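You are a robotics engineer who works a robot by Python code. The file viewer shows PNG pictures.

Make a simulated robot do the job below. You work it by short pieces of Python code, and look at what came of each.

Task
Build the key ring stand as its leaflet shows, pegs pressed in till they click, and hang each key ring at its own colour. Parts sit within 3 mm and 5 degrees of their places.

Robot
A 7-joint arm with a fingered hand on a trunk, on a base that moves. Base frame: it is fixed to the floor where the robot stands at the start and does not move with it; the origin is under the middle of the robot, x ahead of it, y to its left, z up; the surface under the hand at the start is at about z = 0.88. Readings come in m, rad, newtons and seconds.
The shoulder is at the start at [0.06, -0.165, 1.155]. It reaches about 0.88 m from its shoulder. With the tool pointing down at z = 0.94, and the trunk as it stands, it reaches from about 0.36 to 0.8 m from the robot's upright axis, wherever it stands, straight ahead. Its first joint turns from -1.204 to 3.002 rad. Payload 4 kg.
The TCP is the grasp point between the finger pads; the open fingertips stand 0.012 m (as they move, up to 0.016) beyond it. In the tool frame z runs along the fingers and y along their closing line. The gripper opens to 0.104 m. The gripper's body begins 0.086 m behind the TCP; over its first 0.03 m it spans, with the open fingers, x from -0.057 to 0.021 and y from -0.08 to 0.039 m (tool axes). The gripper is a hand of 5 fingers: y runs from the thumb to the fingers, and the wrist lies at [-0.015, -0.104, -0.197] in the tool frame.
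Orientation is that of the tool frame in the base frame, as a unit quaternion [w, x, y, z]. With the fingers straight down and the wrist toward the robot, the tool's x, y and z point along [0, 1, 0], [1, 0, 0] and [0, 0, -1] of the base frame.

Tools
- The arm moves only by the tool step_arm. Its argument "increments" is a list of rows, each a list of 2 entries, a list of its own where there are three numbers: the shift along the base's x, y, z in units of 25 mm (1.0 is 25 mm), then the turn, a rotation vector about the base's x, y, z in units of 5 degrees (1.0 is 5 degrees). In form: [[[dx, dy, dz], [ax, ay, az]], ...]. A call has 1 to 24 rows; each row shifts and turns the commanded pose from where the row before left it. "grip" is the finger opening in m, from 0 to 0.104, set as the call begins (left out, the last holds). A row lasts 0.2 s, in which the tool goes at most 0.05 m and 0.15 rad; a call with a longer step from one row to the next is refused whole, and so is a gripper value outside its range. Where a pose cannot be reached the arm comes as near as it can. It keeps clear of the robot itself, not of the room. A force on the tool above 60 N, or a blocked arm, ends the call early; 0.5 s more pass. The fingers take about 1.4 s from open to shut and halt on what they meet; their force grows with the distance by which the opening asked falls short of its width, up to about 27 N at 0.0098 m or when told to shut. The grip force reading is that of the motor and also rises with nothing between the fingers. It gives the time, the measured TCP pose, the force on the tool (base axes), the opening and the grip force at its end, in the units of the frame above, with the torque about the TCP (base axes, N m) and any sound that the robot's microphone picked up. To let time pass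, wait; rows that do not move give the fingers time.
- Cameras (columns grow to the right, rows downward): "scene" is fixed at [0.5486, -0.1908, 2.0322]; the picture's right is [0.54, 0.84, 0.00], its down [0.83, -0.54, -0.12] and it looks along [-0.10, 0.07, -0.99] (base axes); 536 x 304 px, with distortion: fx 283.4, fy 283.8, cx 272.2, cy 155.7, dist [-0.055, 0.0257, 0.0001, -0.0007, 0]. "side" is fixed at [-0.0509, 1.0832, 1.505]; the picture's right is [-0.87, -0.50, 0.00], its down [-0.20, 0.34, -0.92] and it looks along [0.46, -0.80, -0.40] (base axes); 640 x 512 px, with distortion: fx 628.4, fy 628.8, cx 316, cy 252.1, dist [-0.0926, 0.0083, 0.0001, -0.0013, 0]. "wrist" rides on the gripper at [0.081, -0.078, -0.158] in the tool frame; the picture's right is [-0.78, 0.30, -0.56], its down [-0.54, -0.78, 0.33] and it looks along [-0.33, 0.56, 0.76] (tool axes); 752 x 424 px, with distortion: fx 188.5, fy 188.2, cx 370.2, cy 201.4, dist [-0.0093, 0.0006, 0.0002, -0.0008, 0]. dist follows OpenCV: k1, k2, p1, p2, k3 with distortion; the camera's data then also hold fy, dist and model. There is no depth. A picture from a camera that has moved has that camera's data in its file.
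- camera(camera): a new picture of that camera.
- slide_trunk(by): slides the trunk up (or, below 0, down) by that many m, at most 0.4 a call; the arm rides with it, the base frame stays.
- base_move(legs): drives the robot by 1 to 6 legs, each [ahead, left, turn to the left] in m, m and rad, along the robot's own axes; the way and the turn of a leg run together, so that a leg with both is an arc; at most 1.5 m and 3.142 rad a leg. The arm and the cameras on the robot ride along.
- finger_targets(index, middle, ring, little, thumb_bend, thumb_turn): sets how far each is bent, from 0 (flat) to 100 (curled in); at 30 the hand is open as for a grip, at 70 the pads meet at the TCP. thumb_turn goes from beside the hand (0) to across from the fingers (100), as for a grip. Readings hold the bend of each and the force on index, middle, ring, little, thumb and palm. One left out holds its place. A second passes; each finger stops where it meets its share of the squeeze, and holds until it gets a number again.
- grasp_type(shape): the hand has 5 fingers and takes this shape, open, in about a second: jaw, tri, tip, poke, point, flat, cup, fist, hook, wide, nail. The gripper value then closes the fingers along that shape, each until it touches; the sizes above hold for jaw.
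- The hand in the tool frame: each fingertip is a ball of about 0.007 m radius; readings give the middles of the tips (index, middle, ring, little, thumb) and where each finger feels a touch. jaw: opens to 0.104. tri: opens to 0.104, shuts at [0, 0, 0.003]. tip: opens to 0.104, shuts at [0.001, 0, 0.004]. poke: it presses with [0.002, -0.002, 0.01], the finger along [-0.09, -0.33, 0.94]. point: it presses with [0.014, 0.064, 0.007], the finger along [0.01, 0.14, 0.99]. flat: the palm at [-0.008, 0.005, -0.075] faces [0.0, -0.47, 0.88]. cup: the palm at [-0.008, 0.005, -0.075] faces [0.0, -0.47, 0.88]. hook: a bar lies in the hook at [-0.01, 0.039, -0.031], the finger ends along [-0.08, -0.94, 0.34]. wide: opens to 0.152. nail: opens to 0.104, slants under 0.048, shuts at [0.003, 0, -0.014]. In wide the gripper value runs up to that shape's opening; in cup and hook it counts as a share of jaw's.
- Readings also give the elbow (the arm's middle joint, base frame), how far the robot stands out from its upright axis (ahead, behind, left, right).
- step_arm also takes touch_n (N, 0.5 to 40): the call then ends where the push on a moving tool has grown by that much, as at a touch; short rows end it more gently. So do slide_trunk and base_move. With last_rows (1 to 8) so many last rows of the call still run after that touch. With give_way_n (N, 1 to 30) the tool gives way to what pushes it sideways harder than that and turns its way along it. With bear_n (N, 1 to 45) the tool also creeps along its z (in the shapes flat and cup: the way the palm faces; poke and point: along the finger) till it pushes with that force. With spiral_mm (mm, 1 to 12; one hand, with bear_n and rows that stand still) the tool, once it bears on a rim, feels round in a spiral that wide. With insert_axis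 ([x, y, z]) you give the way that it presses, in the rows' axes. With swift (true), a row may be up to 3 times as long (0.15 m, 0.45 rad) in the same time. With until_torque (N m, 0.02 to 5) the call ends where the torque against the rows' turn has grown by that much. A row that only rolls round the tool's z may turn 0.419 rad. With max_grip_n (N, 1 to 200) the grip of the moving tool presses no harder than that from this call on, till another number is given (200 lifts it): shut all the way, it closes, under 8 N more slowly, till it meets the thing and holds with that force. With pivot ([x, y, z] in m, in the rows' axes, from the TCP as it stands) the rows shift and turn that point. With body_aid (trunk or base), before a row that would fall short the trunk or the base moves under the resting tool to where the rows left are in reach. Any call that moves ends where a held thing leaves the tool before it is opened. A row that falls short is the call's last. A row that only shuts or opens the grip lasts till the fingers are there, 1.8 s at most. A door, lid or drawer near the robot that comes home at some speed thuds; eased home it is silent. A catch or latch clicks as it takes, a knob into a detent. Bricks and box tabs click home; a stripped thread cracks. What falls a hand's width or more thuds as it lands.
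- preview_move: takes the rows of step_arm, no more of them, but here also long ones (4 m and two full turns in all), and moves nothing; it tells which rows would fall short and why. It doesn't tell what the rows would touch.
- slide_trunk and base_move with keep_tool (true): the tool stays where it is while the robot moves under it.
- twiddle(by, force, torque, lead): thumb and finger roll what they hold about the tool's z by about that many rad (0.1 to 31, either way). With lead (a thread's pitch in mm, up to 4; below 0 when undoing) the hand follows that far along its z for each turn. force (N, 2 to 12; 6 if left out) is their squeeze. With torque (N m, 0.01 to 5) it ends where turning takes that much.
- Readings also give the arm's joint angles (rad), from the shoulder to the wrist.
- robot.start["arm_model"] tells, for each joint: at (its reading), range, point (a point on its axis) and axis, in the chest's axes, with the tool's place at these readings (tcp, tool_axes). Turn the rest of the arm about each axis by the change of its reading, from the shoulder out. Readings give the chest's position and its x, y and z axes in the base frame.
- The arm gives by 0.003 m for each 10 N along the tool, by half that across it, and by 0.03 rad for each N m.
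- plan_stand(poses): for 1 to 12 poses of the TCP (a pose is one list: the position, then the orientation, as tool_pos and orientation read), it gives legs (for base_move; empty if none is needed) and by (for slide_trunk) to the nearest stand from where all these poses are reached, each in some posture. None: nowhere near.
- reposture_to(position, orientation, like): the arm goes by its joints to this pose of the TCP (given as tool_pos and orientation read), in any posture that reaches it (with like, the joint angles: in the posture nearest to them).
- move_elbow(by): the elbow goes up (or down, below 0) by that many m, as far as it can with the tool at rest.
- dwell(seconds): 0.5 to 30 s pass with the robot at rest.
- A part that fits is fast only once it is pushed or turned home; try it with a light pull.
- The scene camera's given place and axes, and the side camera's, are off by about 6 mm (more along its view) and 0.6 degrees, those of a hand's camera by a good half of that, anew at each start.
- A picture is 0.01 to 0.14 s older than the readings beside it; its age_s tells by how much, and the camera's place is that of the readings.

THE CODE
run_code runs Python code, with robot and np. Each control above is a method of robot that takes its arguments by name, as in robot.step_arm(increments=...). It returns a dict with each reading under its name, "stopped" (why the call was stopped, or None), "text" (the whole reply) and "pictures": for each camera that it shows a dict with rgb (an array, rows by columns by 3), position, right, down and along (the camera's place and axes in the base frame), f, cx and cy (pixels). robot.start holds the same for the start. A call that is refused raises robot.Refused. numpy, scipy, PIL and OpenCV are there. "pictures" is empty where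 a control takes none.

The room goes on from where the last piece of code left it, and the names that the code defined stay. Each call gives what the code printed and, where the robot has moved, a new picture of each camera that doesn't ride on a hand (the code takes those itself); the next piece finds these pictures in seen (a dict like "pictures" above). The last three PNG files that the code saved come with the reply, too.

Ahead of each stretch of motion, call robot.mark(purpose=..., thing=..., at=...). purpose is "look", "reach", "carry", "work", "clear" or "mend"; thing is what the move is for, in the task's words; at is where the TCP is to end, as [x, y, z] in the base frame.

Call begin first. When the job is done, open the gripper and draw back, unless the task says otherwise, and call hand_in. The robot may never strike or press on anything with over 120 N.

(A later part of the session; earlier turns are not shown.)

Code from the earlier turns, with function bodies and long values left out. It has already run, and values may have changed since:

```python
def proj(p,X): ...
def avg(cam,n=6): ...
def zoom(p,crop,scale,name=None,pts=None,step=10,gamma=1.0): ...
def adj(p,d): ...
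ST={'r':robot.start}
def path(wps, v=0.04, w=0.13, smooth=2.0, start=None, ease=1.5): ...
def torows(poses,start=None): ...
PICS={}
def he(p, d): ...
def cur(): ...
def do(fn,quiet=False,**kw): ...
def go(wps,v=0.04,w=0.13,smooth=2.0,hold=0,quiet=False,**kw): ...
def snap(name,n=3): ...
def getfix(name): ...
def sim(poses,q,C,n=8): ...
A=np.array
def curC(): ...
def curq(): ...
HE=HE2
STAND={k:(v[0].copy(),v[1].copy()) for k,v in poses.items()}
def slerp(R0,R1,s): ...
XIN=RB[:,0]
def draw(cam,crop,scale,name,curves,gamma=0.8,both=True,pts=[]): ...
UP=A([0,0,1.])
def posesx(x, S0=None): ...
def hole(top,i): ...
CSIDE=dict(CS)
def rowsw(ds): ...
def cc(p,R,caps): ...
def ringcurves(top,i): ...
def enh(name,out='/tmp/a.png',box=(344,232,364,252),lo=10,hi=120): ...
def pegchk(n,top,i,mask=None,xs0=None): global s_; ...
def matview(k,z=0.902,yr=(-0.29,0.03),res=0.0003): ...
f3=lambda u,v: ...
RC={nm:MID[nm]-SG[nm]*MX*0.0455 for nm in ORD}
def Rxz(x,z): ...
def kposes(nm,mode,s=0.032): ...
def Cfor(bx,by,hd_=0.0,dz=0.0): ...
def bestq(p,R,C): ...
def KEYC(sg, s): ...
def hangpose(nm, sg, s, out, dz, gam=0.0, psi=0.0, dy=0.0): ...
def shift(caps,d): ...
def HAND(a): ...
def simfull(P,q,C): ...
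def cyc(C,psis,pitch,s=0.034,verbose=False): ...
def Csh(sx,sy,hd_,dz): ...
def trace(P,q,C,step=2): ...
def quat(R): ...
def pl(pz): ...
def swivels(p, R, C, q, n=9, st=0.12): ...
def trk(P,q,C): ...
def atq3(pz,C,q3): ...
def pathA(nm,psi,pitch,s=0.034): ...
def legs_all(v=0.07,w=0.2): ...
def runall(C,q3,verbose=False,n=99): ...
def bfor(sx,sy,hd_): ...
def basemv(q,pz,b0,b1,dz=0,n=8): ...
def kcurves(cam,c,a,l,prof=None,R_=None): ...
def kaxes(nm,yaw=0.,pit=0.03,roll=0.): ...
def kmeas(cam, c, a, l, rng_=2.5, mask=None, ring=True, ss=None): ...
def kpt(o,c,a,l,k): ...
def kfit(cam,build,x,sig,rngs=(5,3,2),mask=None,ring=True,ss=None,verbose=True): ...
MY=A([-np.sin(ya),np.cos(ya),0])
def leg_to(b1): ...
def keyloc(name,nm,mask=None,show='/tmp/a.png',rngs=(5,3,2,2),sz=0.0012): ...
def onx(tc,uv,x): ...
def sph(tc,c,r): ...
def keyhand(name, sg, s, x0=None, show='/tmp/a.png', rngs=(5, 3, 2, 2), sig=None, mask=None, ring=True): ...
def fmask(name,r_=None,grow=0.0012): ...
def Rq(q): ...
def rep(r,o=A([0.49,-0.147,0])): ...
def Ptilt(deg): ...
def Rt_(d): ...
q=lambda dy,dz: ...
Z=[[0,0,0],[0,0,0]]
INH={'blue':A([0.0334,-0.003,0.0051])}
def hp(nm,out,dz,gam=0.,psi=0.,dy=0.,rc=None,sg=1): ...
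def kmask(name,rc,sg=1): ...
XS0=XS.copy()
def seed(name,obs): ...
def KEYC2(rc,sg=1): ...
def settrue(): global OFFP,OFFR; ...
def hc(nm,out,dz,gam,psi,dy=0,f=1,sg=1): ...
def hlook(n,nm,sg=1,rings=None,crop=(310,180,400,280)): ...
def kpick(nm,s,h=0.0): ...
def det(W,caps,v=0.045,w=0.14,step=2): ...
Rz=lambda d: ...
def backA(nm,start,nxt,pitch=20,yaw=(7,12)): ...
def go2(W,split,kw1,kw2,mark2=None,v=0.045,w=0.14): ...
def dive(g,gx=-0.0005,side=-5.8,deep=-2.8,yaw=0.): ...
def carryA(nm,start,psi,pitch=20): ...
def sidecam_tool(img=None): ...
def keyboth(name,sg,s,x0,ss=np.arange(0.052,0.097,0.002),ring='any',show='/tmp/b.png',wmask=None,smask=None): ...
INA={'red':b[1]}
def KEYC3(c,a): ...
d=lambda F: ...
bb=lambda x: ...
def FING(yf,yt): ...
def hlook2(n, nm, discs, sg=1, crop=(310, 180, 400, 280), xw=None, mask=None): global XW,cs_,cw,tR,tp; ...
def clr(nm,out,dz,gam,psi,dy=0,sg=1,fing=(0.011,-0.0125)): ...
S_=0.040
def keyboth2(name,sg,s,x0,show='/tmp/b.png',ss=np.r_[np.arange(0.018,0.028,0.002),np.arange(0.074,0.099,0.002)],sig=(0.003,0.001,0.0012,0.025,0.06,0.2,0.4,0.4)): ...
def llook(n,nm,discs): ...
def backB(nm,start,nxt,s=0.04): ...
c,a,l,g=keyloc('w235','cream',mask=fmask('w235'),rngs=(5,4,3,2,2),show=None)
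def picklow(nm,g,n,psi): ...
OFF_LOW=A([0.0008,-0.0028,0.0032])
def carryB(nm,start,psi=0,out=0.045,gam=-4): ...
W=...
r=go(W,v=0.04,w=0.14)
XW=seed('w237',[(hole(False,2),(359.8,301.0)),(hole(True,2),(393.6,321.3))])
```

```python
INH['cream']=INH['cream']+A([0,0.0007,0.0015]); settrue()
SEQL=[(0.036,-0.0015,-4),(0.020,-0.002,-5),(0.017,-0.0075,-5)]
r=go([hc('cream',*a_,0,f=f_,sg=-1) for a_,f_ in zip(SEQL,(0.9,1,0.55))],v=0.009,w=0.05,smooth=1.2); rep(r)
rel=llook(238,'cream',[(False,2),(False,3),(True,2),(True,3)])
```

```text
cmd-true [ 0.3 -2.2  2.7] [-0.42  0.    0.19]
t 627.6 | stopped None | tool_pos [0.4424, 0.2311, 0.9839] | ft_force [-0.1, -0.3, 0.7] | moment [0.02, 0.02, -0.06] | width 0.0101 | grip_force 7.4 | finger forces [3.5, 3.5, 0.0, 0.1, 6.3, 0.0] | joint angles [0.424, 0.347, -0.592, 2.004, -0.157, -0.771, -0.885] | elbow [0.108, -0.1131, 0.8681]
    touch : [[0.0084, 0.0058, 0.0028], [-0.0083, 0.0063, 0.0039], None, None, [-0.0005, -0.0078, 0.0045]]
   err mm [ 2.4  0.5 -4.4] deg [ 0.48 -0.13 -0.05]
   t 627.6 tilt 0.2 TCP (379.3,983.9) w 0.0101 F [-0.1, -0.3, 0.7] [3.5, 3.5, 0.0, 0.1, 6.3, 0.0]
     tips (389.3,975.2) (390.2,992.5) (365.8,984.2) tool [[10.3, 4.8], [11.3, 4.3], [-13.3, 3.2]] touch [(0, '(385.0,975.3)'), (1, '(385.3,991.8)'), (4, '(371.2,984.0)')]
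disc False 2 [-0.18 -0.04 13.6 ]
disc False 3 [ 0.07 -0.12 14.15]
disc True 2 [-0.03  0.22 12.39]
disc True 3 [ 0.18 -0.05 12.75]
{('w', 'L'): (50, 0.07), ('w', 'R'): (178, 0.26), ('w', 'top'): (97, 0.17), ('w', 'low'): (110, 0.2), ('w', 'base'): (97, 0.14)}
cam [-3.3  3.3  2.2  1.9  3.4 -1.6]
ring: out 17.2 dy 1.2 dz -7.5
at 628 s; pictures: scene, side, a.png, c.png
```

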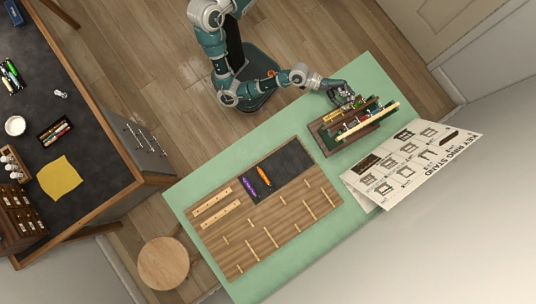

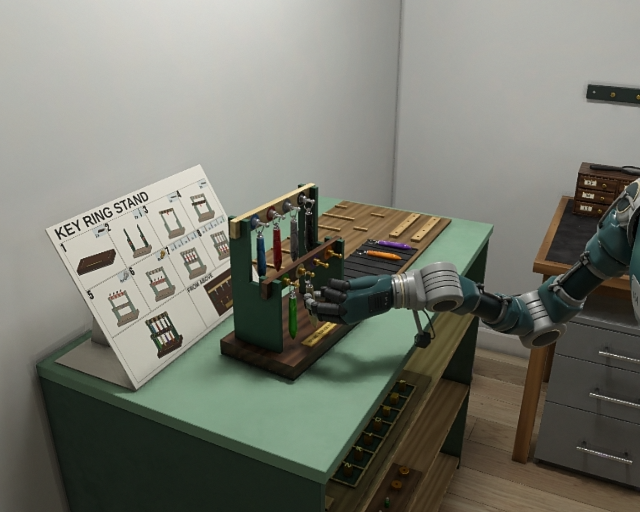

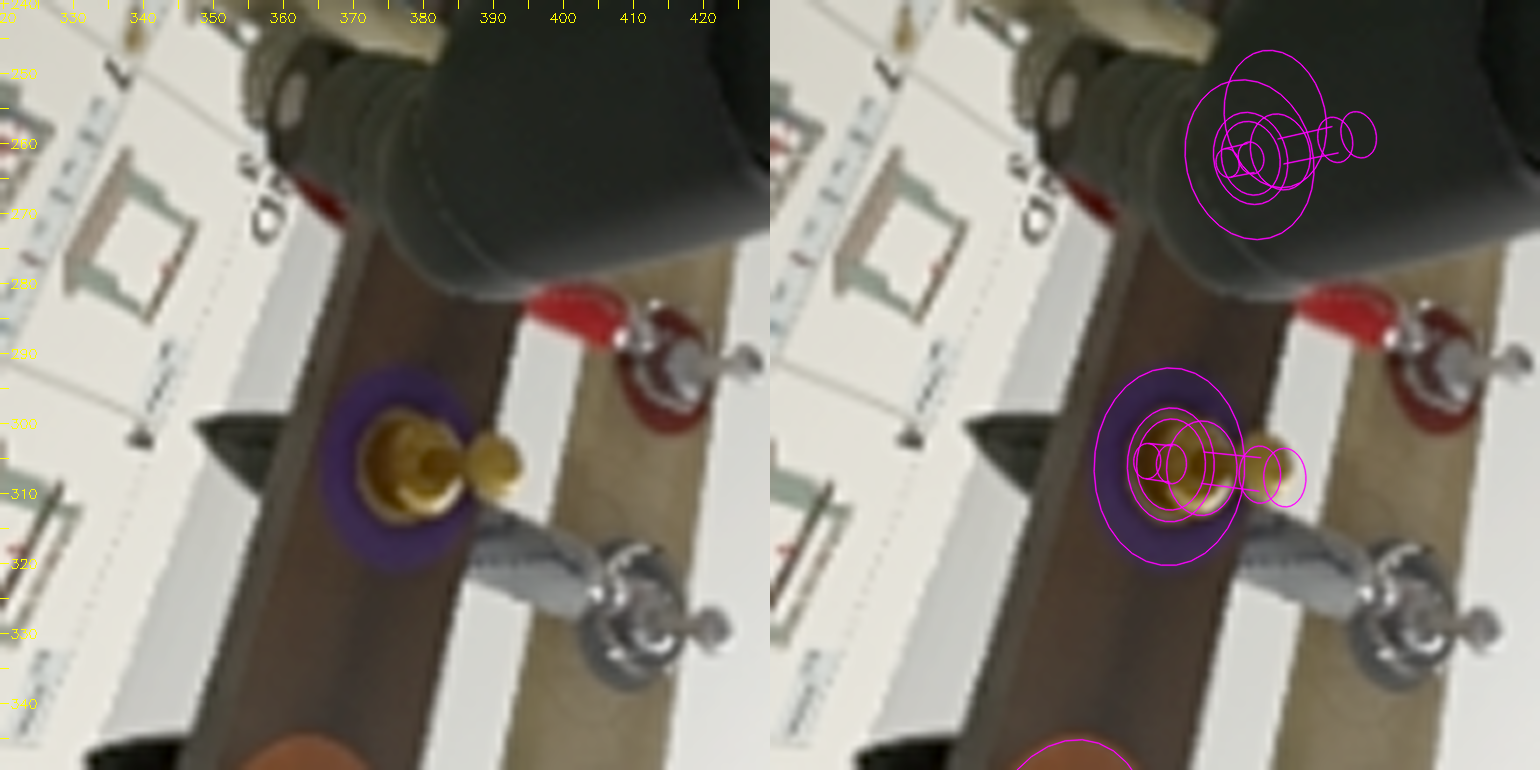

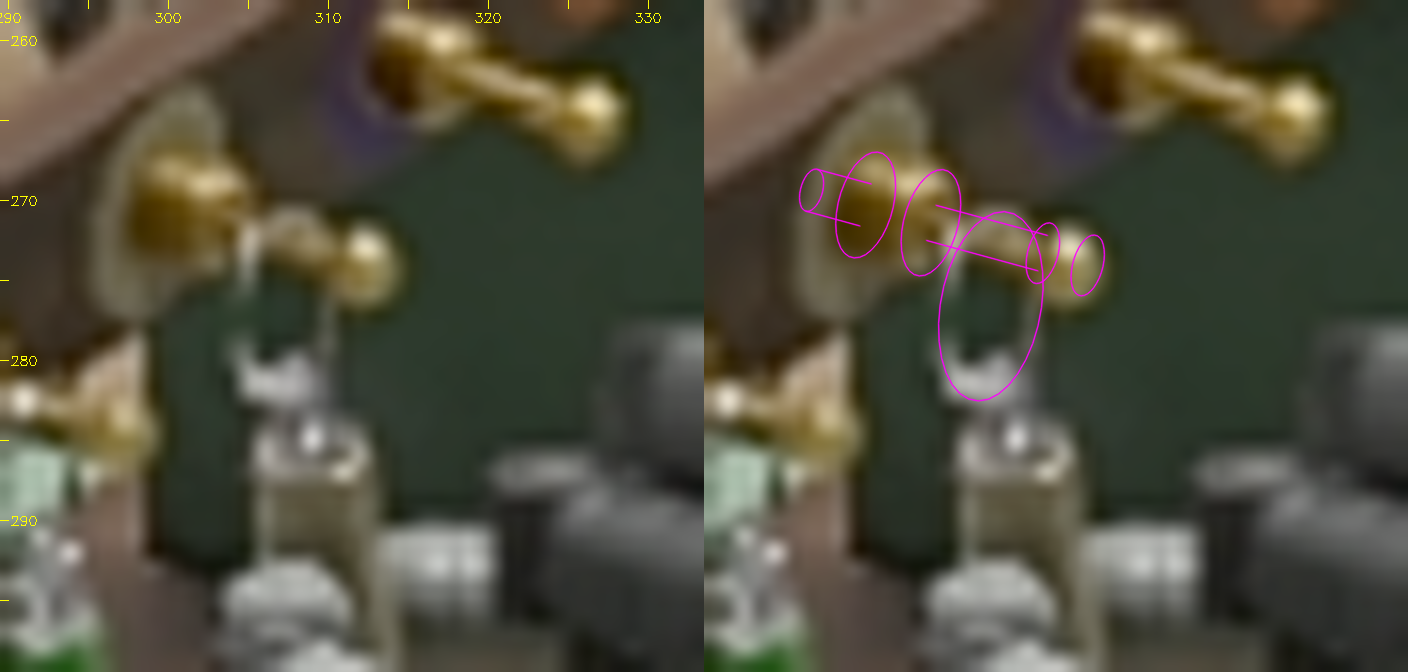

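```python
robot.mark(purpose='clear',thing='cream key ring',at=[float(x) for x in cur()[0]-XIN*0.04])
r=do('step_arm',increments=[Z,Z],grip=0.018); rep(r)
s_=dict(CSIDE); s_['rgb']=avg('side',6)['rgb']; u=np.round(proj(s_,hole(False,1))).astype(int); zoom(s_,(u[0]-20,u[1]-25,u[0]+55,u[1]+75),9,'/tmp/c.png',gamma=0.7,step=5)
RC['purple']=RC['purple']+A([0.002,-0.0035,0]); RC['orange']=RC['orange']+A([0.002,-0.003,0])
W=backB('cream',cur(),'purple',s=0.044); e,Re=kpick('purple',0.044,0)
det(W+[(e-MY*0.007-UP*0.002,Re,0.3)],FING(0.0158,-0.017),step=1,v=0.04)
```

```text
t 629.2 | stopped None | tool_pos [0.442, 0.2314, 0.9842] | ft_force [-0.1, -0.3, -0.8] | moment [0.0, -0.01, 0.02] | width 0.0174 | grip_force 0.0 | finger forces [0.0, 0.0, 0.0, 0.0, 0.0, 0.0] | joint angles [0.424, 0.347, -0.593, 2.005, -0.157, -0.775, -0.885] | elbow [0.108, -0.1131, 0.8681]
    mean force : [0.07, -0.02, 0.12]
   t 629.2 tilt 0.1 TCP (379.6,984.2) w 0.0174 F [-0.1, -0.3, -0.8] [0.0, 0.0, 0.0, 0.0, 0.0, 0.0]
     tips (395.5,975.1) (396.0,992.5) (363.4,984.8) tool [[16.1, 3.9], [16.8, 4.5], [-16.0, 3.1]] touch []
22 err 0.1531 margin 0.00 [0.02  0.113 0.116]
0 [0.433 0.23  0.989] [ 0.43  0.35 -0.6   2.03 -0.15 -0.8  -0.89] table 25.9
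1 [0.417 0.227 0.992] [ 0.4   0.35 -0.6   2.08 -0.17 -0.84 -0.89] pegs 26.2
2 [0.401 0.209 0.997] [ 0.37  0.4  -0.58  2.17 -0.14 -0.89 -0.89] pegs 30.9
3 [0.391 0.175 1.005] [ 0.33  0.49 -0.52  2.27 -0.05 -0.92 -0.88] pegs 34.1
4 [0.385 0.137 1.012] [ 0.3   0.61 -0.44  2.35  0.08 -0.94 -0.86] pegs 37.1
5 [0.388 0.099 1.016] [ 0.27  0.75 -0.34  2.38  0.26 -0.94 -0.82] pegs 35.0
6 [0.396 0.061 1.018] [ 0.24  0.9  -0.22  2.37  0.49 -0.91 -0.8 ] sides 41.6
7 [0.406 0.022 1.019] [ 0.19  1.07 -0.11  2.32  0.72 -0.85 -0.81] sides 56.2
8 [ 0.415 -0.016  1.021] [ 0.08  1.23  0.02  2.25  0.98 -0.76 -0.86] low 79.0
9 [ 0.424 -0.054  1.022] [-0.1   1.34  0.22  2.16  1.26 -0.72 -1.01] low 106.9
10 [ 0.433 -0.092  1.024] [-0.17  1.34  0.36  2.04  1.5  -0.82 -1.2 ] table 122.4
11 [ 0.443 -0.125  1.02 ] [-0.14  1.38  0.35  1.9   1.68 -0.91 -1.32] table 119.0
12 [ 0.454 -0.151  1.01 ] [-0.07  1.55  0.15  1.74  1.96 -0.89 -1.45] table 109.3
13 [ 0.465 -0.175  0.997] [-0.36  1.8   0.21  1.55  2.38 -0.85 -1.68] table 97.2
14 [ 0.476 -0.199  0.985] [-0.61  1.91  0.33  1.34  2.58 -0.99 -1.79] table 85.2
15 [ 0.487 -0.222  0.972] [-0.84  2.02  0.41  1.08  2.75 -1.18 -1.87] table 73.5
16 [ 0.497 -0.244  0.959] [-1.11  2.13  0.52  0.75  2.86 -1.41 -1.92] table 60.7
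17 [ 0.503 -0.256  0.942] [-1.15  2.2   0.62  0.5   2.86 -1.57 -1.95] table 44.8
18 [ 0.504 -0.259  0.927] [-1.15  2.21  0.64  0.45  2.86 -1.6  -1.96] table 29.7
19 [ 0.505 -0.262  0.915] [-1.15  2.2   0.65  0.45  2.86 -1.59 -1.98] table 17.9
20 [ 0.505 -0.264  0.907] [-1.15  2.19  0.65  0.45  2.86 -1.58 -1.99] table 9.5
21 [ 0.505 -0.264  0.904] [-1.15  2.19  0.65  0.45  2.86 -1.57 -1.99] table 6.5
at 629 s; pictures: scene, side, c.png
```

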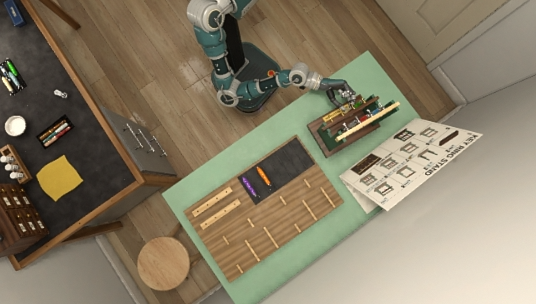

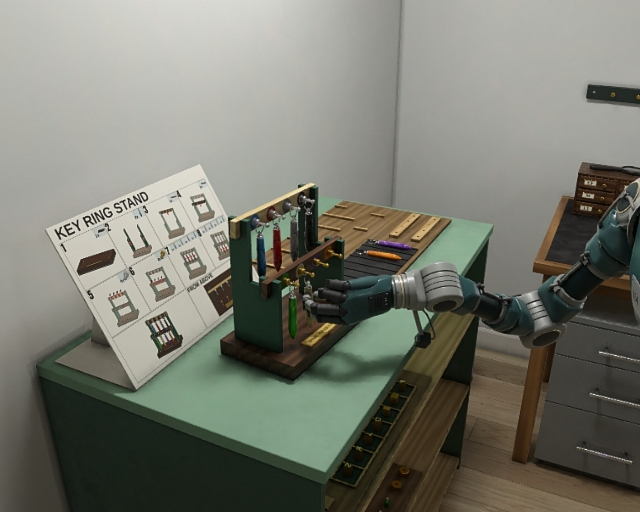

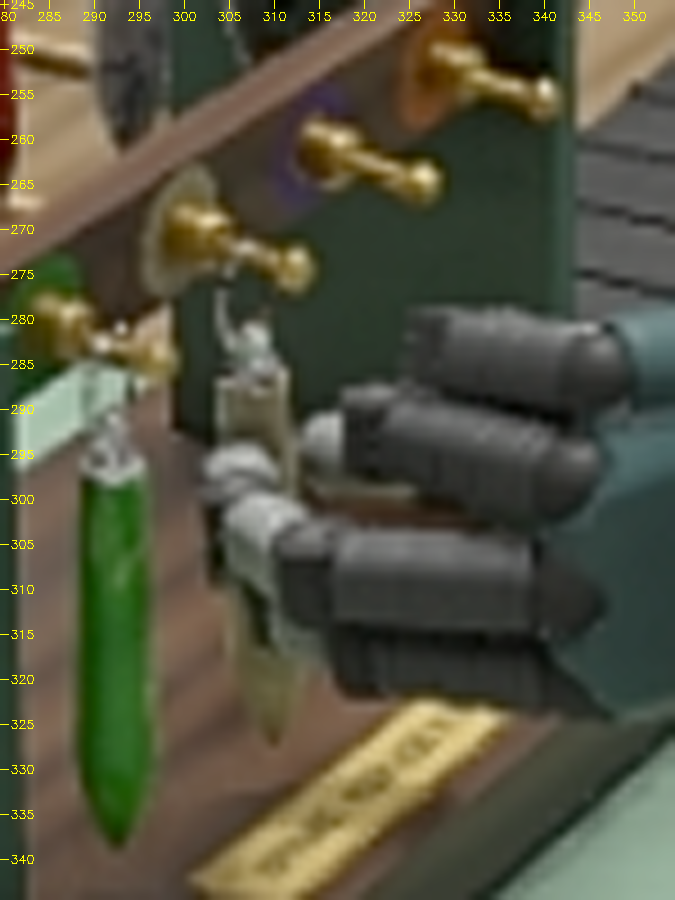

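```python
def backB2(start,nxt,s=0.044,ym=-0.03):
    p0,R0=start; e,Re=kpick(nxt,s,0.03)
    return [(p0-XIN*0.035+UP*0.004,R0,0.6),(A([0.385,0.5*(0.06+p0[1]-0.03),1.015]),slerp(Re,R0,0.95)),(A([0.445,ym,1.02]),slerp(Re,R0,0.5)),(A([0.49,-0.12,0.975]),slerp(Re,R0,0.06)),(e+A([-0.001,0.012,0.016]),Re),(e,Re,0.6)]
W=backB2(cur(),'purple'); det(W+[(e-MY*0.007-UP*0.002,Re,0.3)],FING(0.0158,-0.017),step=1,v=0.04)
rows=torows(path(W,v=0.04,w=0.14)); print(len(rows)); print(robot.preview_move(increments=rows[:24])['text'])
```

```text
23 err 0.0042 margin 0.02 [0.02  0.113 0.116]
0 [0.434 0.23  0.989] [ 0.43  0.35 -0.6   2.03 -0.15 -0.8  -0.89] table 25.7
1 [0.418 0.228 0.992] [ 0.4   0.35 -0.6   2.08 -0.17 -0.84 -0.89] pegs 26.1
2 [0.403 0.21  0.997] [ 0.37  0.39 -0.58  2.17 -0.14 -0.88 -0.89] pegs 29.9
3 [0.394 0.177 1.005] [ 0.34  0.49 -0.53  2.26 -0.05 -0.92 -0.88] pegs 31.6
4 [0.39  0.14  1.012] [ 0.31  0.61 -0.45  2.33  0.09 -0.94 -0.86] pegs 33.9
5 [0.395 0.106 1.016] [ 0.32  0.73 -0.36  2.36  0.3  -0.98 -0.83] pegs 26.2
6 [0.406 0.073 1.017] [ 0.36  0.86 -0.27  2.32  0.56 -1.   -0.82] sides 27.3
7 [0.418 0.041 1.018] [ 0.39  0.97 -0.21  2.24  0.83 -1.02 -0.85] sides 33.4
8 [0.431 0.008 1.019] [ 0.43  1.06 -0.17  2.14  1.08 -1.05 -0.92] low 49.3
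9 [ 0.442 -0.022  1.018] [ 0.5   1.1  -0.17  2.01  1.29 -1.13 -1.  ] low 67.5
10 [ 0.453 -0.045  1.012] [ 0.58  1.1  -0.2   1.87  1.42 -1.24 -1.07] low 85.7
11 [ 0.462 -0.064  1.003] [ 0.68  1.07 -0.25  1.71  1.49 -1.37 -1.11] table 102.9
12 [ 0.471 -0.083  0.994] [ 0.79  1.03 -0.31  1.54  1.54 -1.49 -1.16] table 93.9
13 [ 0.481 -0.102  0.984] [ 0.9   0.98 -0.37  1.35  1.56 -1.62 -1.2 ] table 85.3
14 [ 0.489 -0.126  0.976] [ 0.99  0.95 -0.42  1.15  1.55 -1.73 -1.27] table 77.3
15 [ 0.494 -0.158  0.968] [ 1.06  0.94 -0.44  0.98  1.53 -1.79 -1.37] table 70.1
16 [ 0.498 -0.196  0.961] [ 1.13  0.94 -0.47  0.8   1.5  -1.84 -1.5 ] table 63.3
17 [ 0.502 -0.231  0.952] [ 1.24  0.91 -0.53  0.57  1.43 -1.87 -1.66] table 54.8
18 [ 0.504 -0.252  0.94 ] [ 1.35  0.87 -0.59  0.33  1.35 -1.87 -1.82] table 42.4
19 [ 0.504 -0.259  0.926] [ 1.44  0.81 -0.63  0.12  1.3  -1.83 -1.95] table 29.0
20 [ 0.505 -0.262  0.915] [ 1.42  0.81 -0.63  0.12  1.3  -1.82 -1.96] table 17.6
21 [ 0.505 -0.264  0.907] [ 1.42  0.8  -0.63  0.08  1.29 -1.8  -1.99] table 9.4
22 [ 0.505 -0.264  0.904] [ 1.43  0.8  -0.62  0.06  1.27 -1.8  -2.01] table 6.5
20
every row is in reach
fingertips at the last pose, as now bent (base frame): [[0.499, -0.24, 0.926], [0.517, -0.24, 0.926], [0.533, -0.26, 0.988], [0.545, -0.261, 0.994], [0.509, -0.272, 0.928]]
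at 629 s; pictures: scene, side
```

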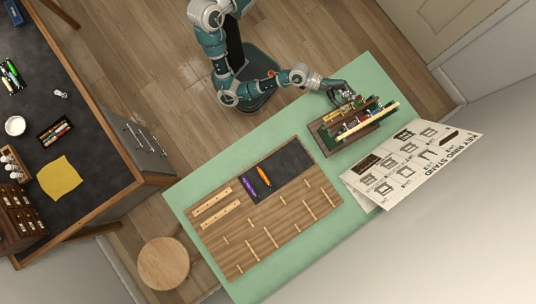

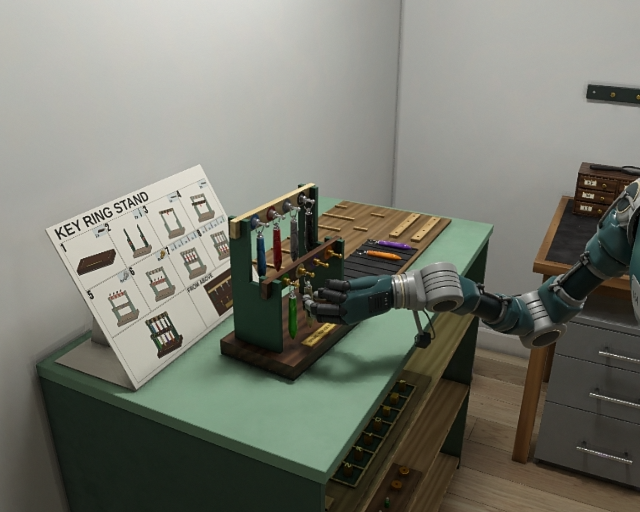

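```python
p0,R0=cur(); dB=A([0,-0.075,0]); C0=curC(); C1=(C0[0]+dB,)+tuple(C0[1:])
W1=[(p0-XIN*0.035+UP*0.004,R0,0.6),(A([0.392,p0[1]-0.008,0.997]),R0,0.6)]
P1_=path(W1,v=0.04,w=0.14); o1=sim([cur()]+P1_,curq(),C0,n=2); q1_=o1[0][-1]
st=(P1_[-1][0]+dB,R0); e,Re=kpick('purple',0.04,0.03)
def rest(st): return [(A([0.39,0.10,1.012]),slerp(Re,st[1],0.9)),(A([0.445,-0.05,1.02]),slerp(Re,st[1],0.5)),(A([0.49,-0.17,0.975]),slerp(Re,st[1],0.06)),(e+A([-0.001,0.008,0.016]),Re),(e,Re,0.6)]
def simW(st,W,q,C,caps,step=2,v=0.04):
    P=path(W,v=v,w=0.14,start=st); oo=sim([st]+P,q,C,n=2); print(len(P),'err %.4f margin %.2f'%(oo[1],oo[2]),np.round(oo[4],3))
    for k in list(range(0,len(P)-1,step))+[len(P)-1]:
        c=cc(*P[k],caps); m=min(c,key=c.get); print('  ',k,np.round(P[k][0],3),np.round(oo[0][k],2),m,c[m])
    return oo[0][-1],P[-1]
pk=kpick('purple',0.04,0); q2_,s2=simW(st,rest(st)+[(pk[0]-MY*0.007,Re,0.4)],q1_,C1,FING(0.0158,-0.017))
def carryB2(nm,start,psi=0,out=0.045,gam=-4):
    p0,R0=start; e,Re=hp(nm,out,-0.001,gam,psi,sg=-1); e=e+OFF_LOW
    return [(p0+A([-0.002,0.004,0.03]),slerp(R0,Re,0.01),0.6),(A([0.485,0.5*p0[1]-0.03,0.98]),slerp(R0,Re,0.15)),(A([0.44,-0.04,1.02]),slerp(R0,Re,0.58)),(A([0.39,e[1]-0.06,1.008]),slerp(R0,Re,0.95)),(e-XIN*0.02-A([0,0.004,0]),Re,0.6),(e,Re,0.5)]
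INH['purple']=INH['orange']=A([-0.0414,-0.003,0.007])
q3_,s3=simW(s2,carryB2('purple',s2),q2_,C1,FING(0.0115,-0.013)+KEYC3(INH['purple'],INA['purple']))
```

```text
17 err 0.0001 margin 0.14 [0.062 0.148 0.109]
   0 [0.392 0.136 1.   ] [ 0.37  0.38 -0.59  2.2  -0.14 -0.93 -0.89] pegs 36.0
   2 [0.4   0.073 1.013] [ 0.44  0.56 -0.43  2.28  0.29 -1.13 -0.88] sides 33.3
   4 [0.426 0.003 1.017] [ 0.53  0.74 -0.24  2.17  0.8  -1.25 -0.9 ] low 57.0
   6 [ 0.45  -0.062  1.014] [ 0.63  0.84 -0.16  1.93  1.17 -1.4  -0.99] low 103.3
   8 [ 0.469 -0.114  0.996] [ 0.76  0.86 -0.19  1.62  1.36 -1.58 -1.08] table 96.2
   10 [ 0.488 -0.167  0.977] [ 0.94  0.84 -0.27  1.23  1.42 -1.78 -1.21] table 78.2
   12 [ 0.504 -0.234  0.954] [ 1.09  0.84 -0.34  0.84  1.38 -1.87 -1.44] table 56.3
   14 [ 0.509 -0.261  0.921] [ 1.11  0.83 -0.37  0.67  1.34 -1.84 -1.58] table 23.8
   16 [ 0.509 -0.264  0.906] [ 1.1   0.83 -0.38  0.65  1.34 -1.82 -1.61] table 8.4
19 err 0.0000 margin 0.17 [0.038 0.133 0.099]
   0 [ 0.508 -0.264  0.911] [ 1.1   0.83 -0.37  0.66  1.34 -1.83 -1.6 ] table 14.3
   2 [ 0.501 -0.236  0.945] [ 1.01  0.87 -0.31  0.93  1.4  -1.82 -1.44] table 47.5
   4 [ 0.486 -0.171  0.976] [ 0.85  0.88 -0.23  1.33  1.43 -1.7  -1.22] table 71.6
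   6 [ 0.468 -0.116  0.995] [ 0.69  0.89 -0.16  1.69  1.35 -1.5  -1.1 ] table 80.1
   8 [ 0.449 -0.065  1.012] [ 0.57  0.87 -0.14  1.98  1.14 -1.32 -1.  ] table 85.1
   10 [ 0.428 -0.002  1.017] [ 0.49  0.77 -0.24  2.19  0.77 -1.18 -0.9 ] low 62.7
   12 [0.406 0.071 1.012] [ 0.43  0.57 -0.43  2.27  0.28 -1.09 -0.87] sides 27.8
   14 [0.391 0.135 1.005] [ 0.38  0.38 -0.59  2.21 -0.12 -0.96 -0.89] pegs 25.9
   16 [0.398 0.175 0.997] [ 0.4   0.28 -0.64  2.09 -0.26 -0.88 -0.88] pegs 23.6
   18 [0.412 0.183 0.996] [ 0.42  0.27 -0.64  2.04 -0.25 -0.85 -0.88] pegs 10.4
at 629 s; pictures: none, as the robot has not moved
```

```python
r=go(W1,v=0.04,w=0.14)
if not r['stopped']:
    robot.mark(purpose='reach',thing='purple key ring',at=[float(x) for x in pk[0]])
    b0=ST['r']['robot x, y, heading']; r=do('base_move',legs=[leg_to([b0[0],b0[1]-0.075,b0[2]])]); print(r['robot x, y, heading'],cur()[0])
    if not r['stopped'] and np.linalg.norm(cur()[0]-st[0])<0.015:
        r=go(rest(cur()),v=0.04,w=0.14,grip=0.015); rep(r)
        p=snap('w239',8); cam=he(p,HE)
        c,a,l,g=keyloc('w239','purple',mask=fmask('w239'),rngs=(6,5,4,3,2,2),show=None)
        draw(cam,(295,195,415,290),6,'/tmp/a.png',kcurves(cam,c,a,l),gamma=0.7)
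        s_=dict(CSIDE); s_['rgb']=getfix('s')['rgb']; zoom(s_,(215,170,365,360),5,'/tmp/b.png',gamma=0.7)
```

```text
t 630.9 | stopped None | tool_pos [0.3951, 0.2228, 0.9915] | ft_force [-0.1, 0.3, 0.3] | moment [0.01, 0.01, -0.03] | width 0.0175 | grip_force 0.1 | finger forces [0.0, 0.0, 0.0, 0.0, 0.0, 0.0] | joint angles [0.342, 0.351, -0.607, 2.164, -0.215, -0.869, -0.885] | elbow [0.0833, -0.1249, 0.8525]
   err mm [-0.   0.9 -4.9] deg [ 0.4  -0.01  0.08]
t 632.9 | stopped None | tool_pos [0.3926, 0.1485, 0.9916] | ft_force [-0.4, 0.1, -0.3] | moment [-0.02, 0.02, -0.03] | width 0.0175 | grip_force 0.0 | finger forces [0.0, 0.0, 0.0, 0.1, 0.1, 0.0] | joint angles [0.344, 0.353, -0.609, 2.166, -0.211, -0.873, -0.887] | elbow [0.083, -0.1961, 0.8586]
[-0.1752, 0.0029, 0.311] [0.3918 0.1473 0.9935]
t 636.8 | stopped None | tool_pos [0.5093, -0.2566, 0.9334] | ft_force [0.6, 0.4, -0.5] | moment [0.01, 0.03, 0.0] | width 0.0159 | grip_force 0.0 | finger forces [0.0, 0.0, 0.1, 0.1, 0.1, 0.0] | joint angles [1.107, 0.841, -0.363, 0.738, 1.353, -1.859, -1.525] | elbow [0.2137, -0.306, 1.0683]
   err mm [ 1.2 -1.1  0.7] deg [-0.03 -0.07 -0.14]
   t 636.8 tilt -1.3 TCP (-110.1,933.4) w 0.0159 F [0.6, 0.4, -0.5] [0.0, 0.0, 0.1, 0.1, 0.1, 0.0]
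     tips (-94.3,928.9) (-95.0,929.4) (-126.2,930.7) tool [[15.9, 4.1], [15.2, 3.7], [-16.0, 3.1]] touch []
n body 53 ring 2, med res 0.32 px
w239 purple ring [ 0.5505 -0.2575  0.8987] x [ 2.   1.  -0.3 17.  33.  30.7] grip point in tool [ 4.1 -0.1 36.2] axis [ 0.999 -0.02  -0.034]
at 637 s; pictures: scene, side, a.png, b.png
```

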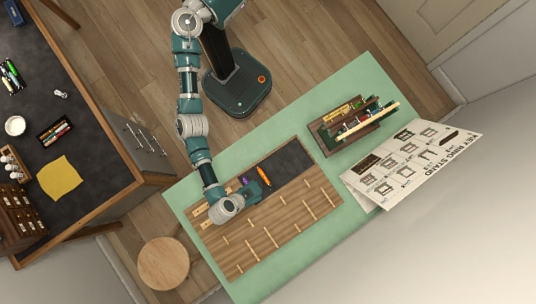

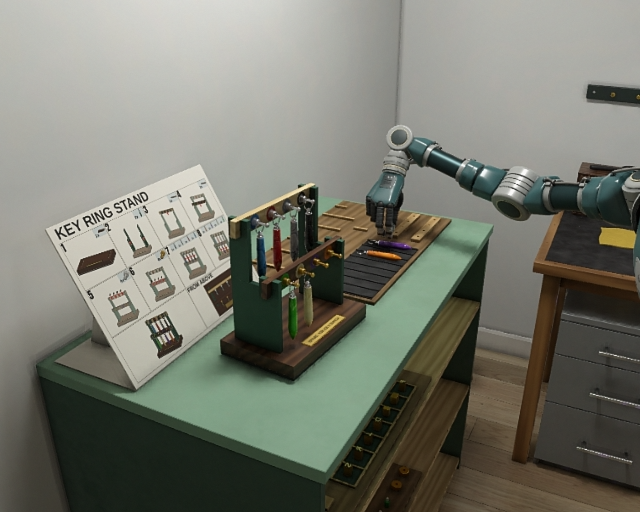

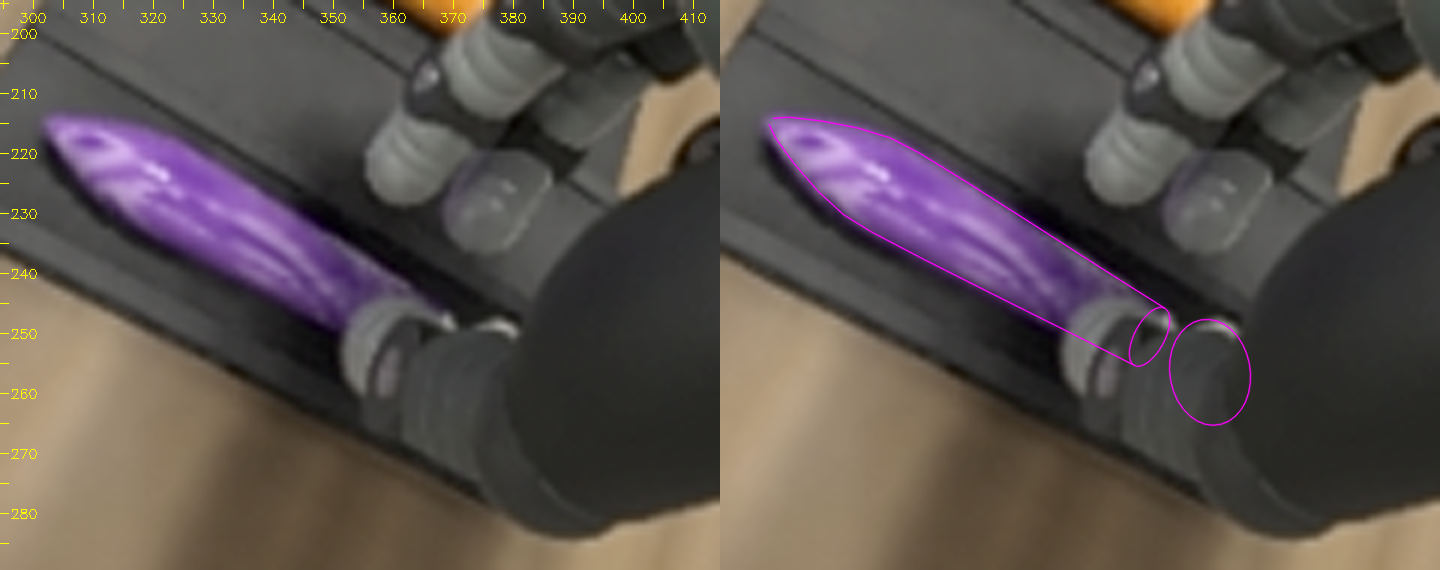

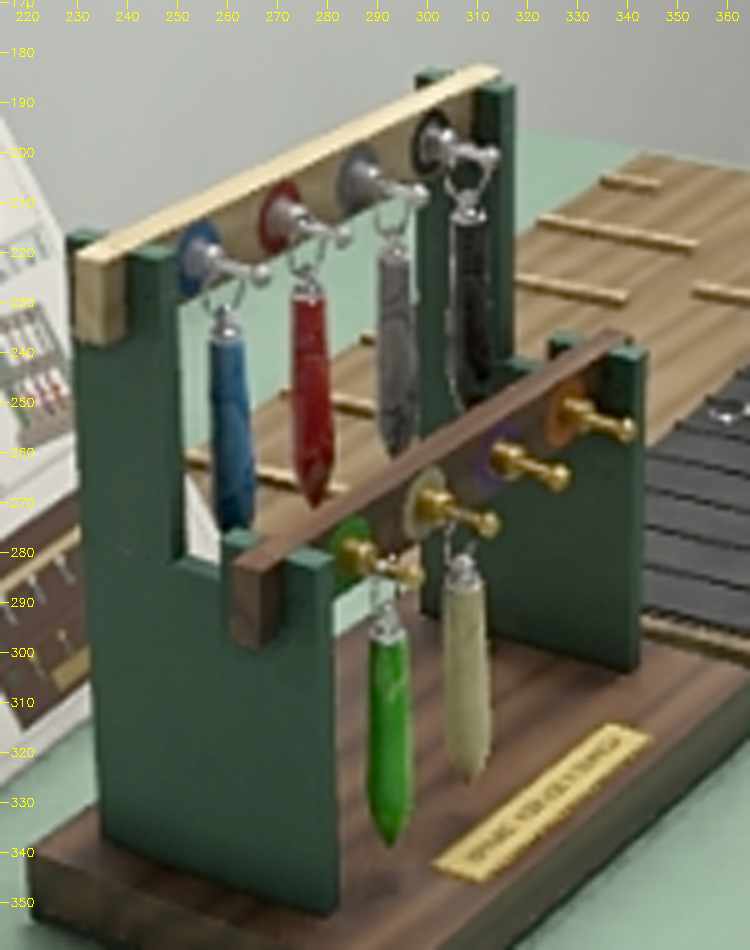

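```python
if picklow('purple',g,240,0):
    W=carryB2('purple',cur(),0); det(W,FING(0.0115,-0.013)+KEYC3(INH['purple'],INA['purple']),step=2,v=0.04)
```

```text
t 638.7 | stopped None | tool_pos [0.5125, -0.2613, 0.9038] | ft_force [-0.2, 0.4, 2.1] | moment [-0.02, 0.0, -0.04] | width 0.016 | grip_force 0.1 | finger forces [0.5, 0.0, 0.0, 0.0, 1.6, 0.1] | joint angles [1.073, 0.829, -0.363, 0.691, 1.344, -1.815, -1.585] | elbow [0.2118, -0.3021, 1.0592]
    touch : [[0.0071, 0.0156, 0.0121], None, None, None, [-0.0001, -0.015, 0.0099]]
   t 638.7 tilt -1.3 TCP (-114.9,903.8) w 0.016 F [-0.2, 0.4, 2.1] [0.5, 0.0, 0.0, 0.0, 1.6, 0.1]
     tips (-99.0,899.3) (-99.8,899.8) (-130.4,901.4) tool [[15.9, 4.1], [15.2, 3.7], [-15.5, 2.7]] touch [(0, '(-99.5,891.3)'), (4, '(-130.1,894.2)')]
t 639.5 | stopped None | tool_pos [0.5126, -0.2618, 0.9041] | ft_force [-0.3, -1.0, 2.2] | moment [-0.04, 0.01, 0.03] | width 0.0085 | grip_force 7.8 | finger forces [2.8, 1.4, 0.0, 0.1, 6.6, 0.0] | joint angles [1.077, 0.829, -0.365, 0.686, 1.342, -1.815, -1.587] | elbow [0.2143, -0.3046, 1.0624]
    mean force : [-0.31, 0.0, 3.04]
    touch : [[0.0088, 0.0065, 0.0044], [-0.0087, 0.0056, 0.0037], None, None, [-0.0001, -0.0102, 0.007]]
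   t 639.5 tilt -1.6 TCP (-115.4,904.1) w 0.0085 F [-0.3, -1.0, 2.2] [2.8, 1.4, 0.0, 0.1, 6.6, 0.0]
     tips (-105.0,899.9) (-104.2,900.4) (-129.4,901.5) tool [[10.5, 3.9], [11.3, 3.4], [-13.9, 3.0]] touch [(0, '(-109.0,899.5)'), (1, '(-109.9,900.3)'), (4, '(-125.8,897.4)')]
t 640.5 | stopped None | tool_pos [0.5106, -0.2594, 0.9132] | ft_force [-0.1, -0.1, -0.3] | moment [-0.01, 0.0, -0.01] | width 0.0078 | grip_force 7.7 | finger forces [4.1, 3.5, 0.0, 0.1, 7.1, 0.1] | joint angles [1.077, 0.834, -0.358, 0.714, 1.347, -1.831, -1.562] | elbow [0.2113, -0.3034, 1.0634]
    touch : [[0.0088, 0.0058, 0.0044], [-0.0076, 0.0061, 0.0046], None, None, [0.0001, -0.0076, 0.0056]]
   t 640.5 tilt -1.5 TCP (-112.9,913.2) w 0.0078 F [-0.1, -0.1, -0.3] [4.1, 3.5, 0.0, 0.1, 7.1, 0.1]
     tips (-102.5,909.0) (-102.4,908.3) (-126.6,910.1) tool [[10.5, 3.9], [10.7, 4.6], [-13.6, 3.5]] touch [(0, '(-107.2,908.6)'), (1, '(-107.0,908.5)'), (4, '(-120.7,907.8)')]
n body 39 ring 0, med res 0.18 px
w240 grip pt mm [ 1.5 -3.5  5.3] yaw,pitch,roll deg [-2.3  0.7  0. ] ring [-38.4  -1.9   5.8]
19 err 0.0000 margin 0.16 [0.038 0.134 0.098]
0 [ 0.509 -0.26   0.92 ] [ 1.1   0.83 -0.36  0.69  1.34 -1.84 -1.57] table 22.7
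2 [ 0.502 -0.233  0.952] [ 1.01  0.86 -0.3   0.95  1.4  -1.83 -1.42] table 53.1
4 [ 0.486 -0.167  0.977] [ 0.85  0.87 -0.22  1.35  1.42 -1.7  -1.21] table 71.8
6 [ 0.467 -0.113  0.996] [ 0.69  0.89 -0.16  1.7   1.33 -1.5  -1.09] table 78.6
8 [ 0.449 -0.063  1.012] [ 0.56  0.86 -0.14  1.99  1.13 -1.32 -1.  ] table 83.2
10 [ 0.428 -0.001  1.017] [ 0.49  0.76 -0.24  2.19  0.76 -1.19 -0.91] low 62.0
12 [0.406 0.071 1.012] [ 0.42  0.57 -0.43  2.27  0.26 -1.08 -0.88] sides 28.1
14 [0.391 0.135 1.005] [ 0.38  0.38 -0.58  2.21 -0.12 -0.96 -0.89] pegs 26.4
16 [0.399 0.174 0.999] [ 0.39  0.28 -0.64  2.1  -0.25 -0.88 -0.89] pegs 23.5
18 [0.413 0.182 0.998] [ 0.42  0.26 -0.64  2.04 -0.25 -0.85 -0.89] pegs 10.2
at 640 s; pictures: scene, side, a.png
```

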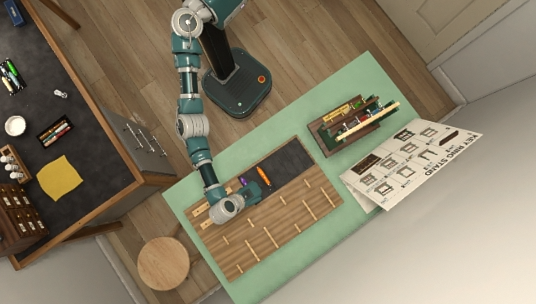

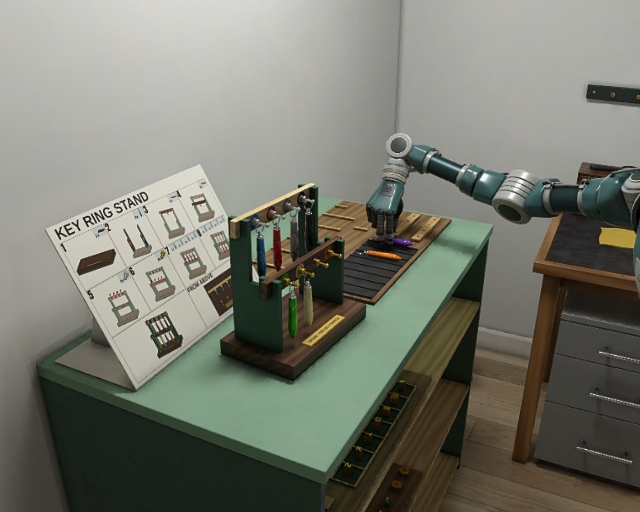

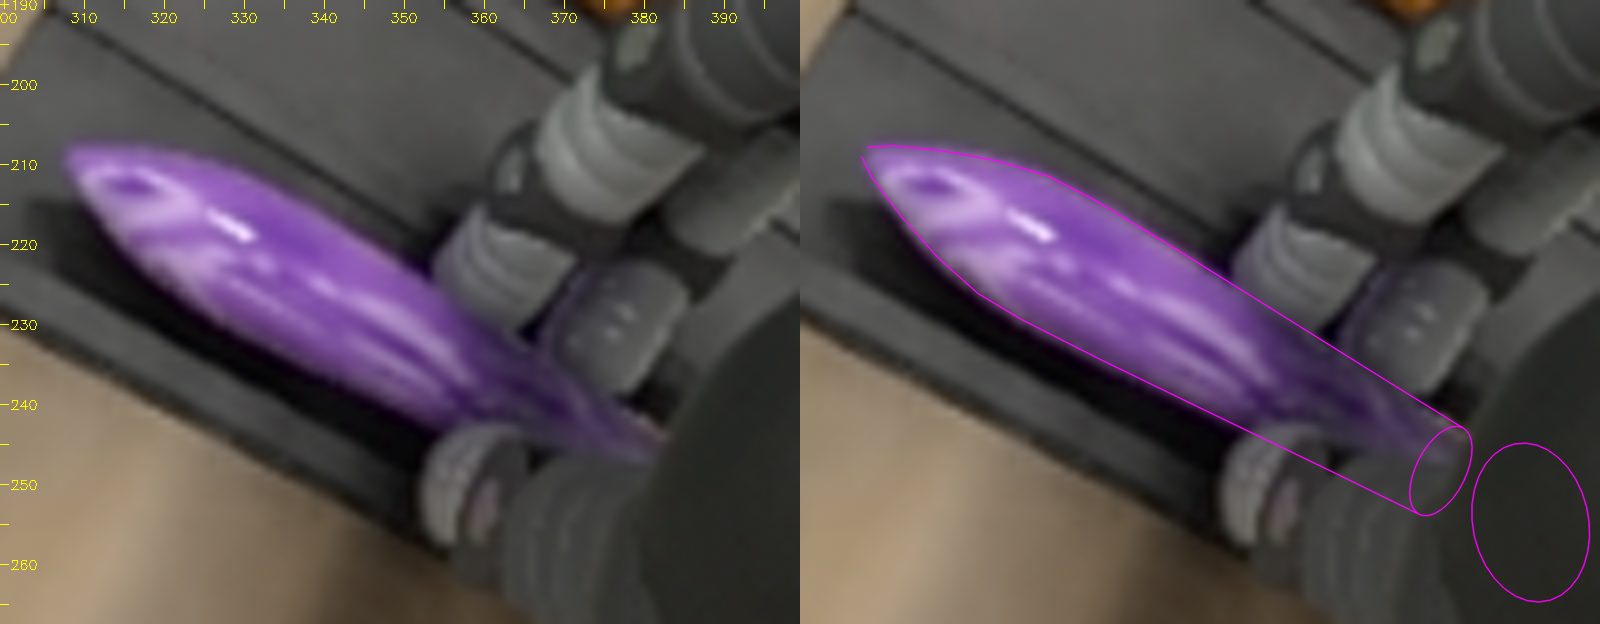

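```python
W=carryB2('purple',cur(),0,out=0.047); r=go(W,v=0.04,w=0.14); rep(r)
p=snap('w241',6); PICS['s241']=getfix('s'); STAND.update(posesx(XS0))
cam=adj(he(p,HE),XW); cv=[]
for j in range(4): cv+=ringcurves(False,j)+ringcurves(True,j)
draw(cam,(320,240,430,350),7,'/tmp/a.png',cv,gamma=0.7)
```

```text
t 644.6 | stopped None | tool_pos [0.413, 0.1823, 0.9968] | ft_force [0.6, -0.6, -1.3] | moment [0.0, 0.02, -0.03] | width 0.0083 | grip_force 7.5 | finger forces [3.8, 3.1, 0.1, 0.0, 6.6, 0.0] | joint angles [0.415, 0.26, -0.641, 2.046, -0.262, -0.852, -0.892] | elbow [0.0996, -0.1621, 0.8562]
    touch : [[0.01, 0.0062, 0.0049], [-0.0083, 0.0049, 0.0047], None, None, [0.0007, -0.0078, 0.0053]]
   err mm [ 1.2  0.  -0.6] deg [-0.06 -0.06 -0.18]
   t 644.6 tilt -0.1 TCP (331.3,996.8) w 0.0083 F [0.6, -0.6, -1.3] [3.8, 3.1, 0.1, 0.0, 6.6, 0.0]
     tips (341.6,987.7) (341.6,1004.2) (317.5,996.8) tool [[10.5, 3.9], [10.7, 4.6], [-13.6, 3.5]] touch [(0, '(337.2,986.5)'), (1, '(335.9,1004.7)'), (4, '(323.2,995.7)')]
at 645 s; pictures: scene, side, a.png
```

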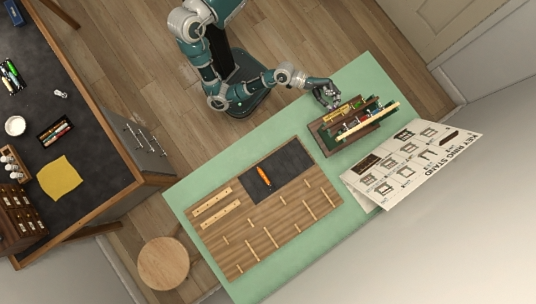

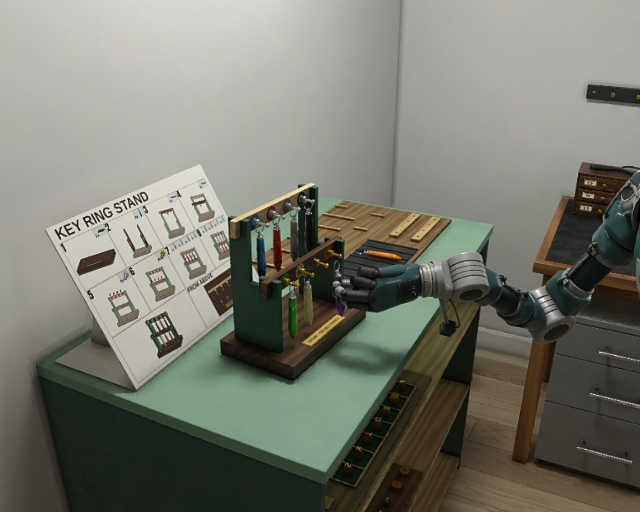

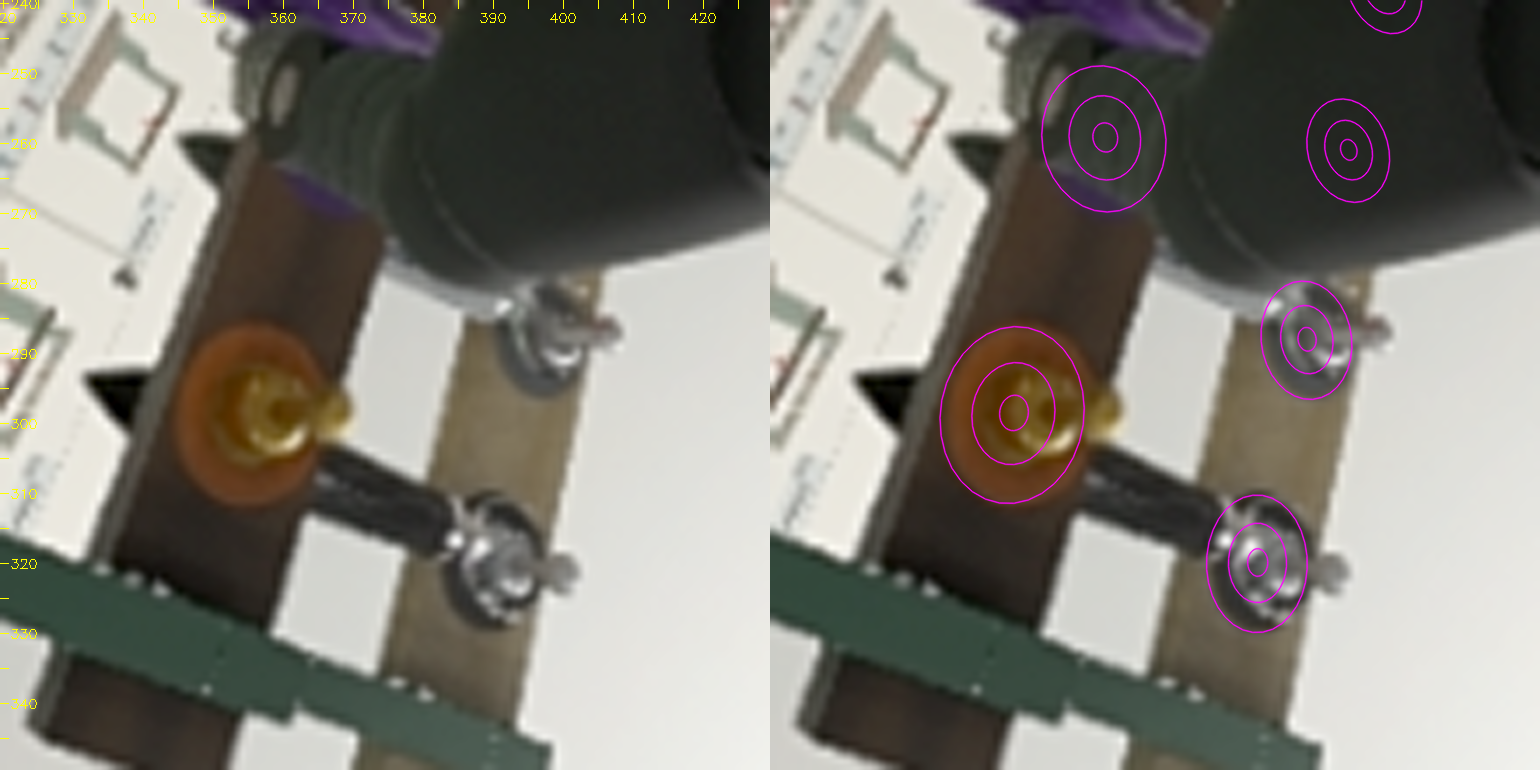

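```python
rel=llook(241,'purple',[(False,3),(True,2),(True,3)])
```

```text
disc False 3 [ 0.07  0.18 14.51]
disc True 2 [ 1.19  0.39 13.1 ]
disc True 3 [-0.6  -0.32 12.11]
{('w', 'L'): (56, 0.24), ('w', 'R'): (158, 0.13), ('w', 'top'): (45, 0.27), ('w', 'low'): (65, 0.17), ('w', 'base'): (101, 0.11)}
cam [-3.7  3.1 -0.   1.7  1.6 -4.1]
ring: out 48.3 dy -0.6 dz 1.5
at 645 s; pictures: a.png, c.png
```

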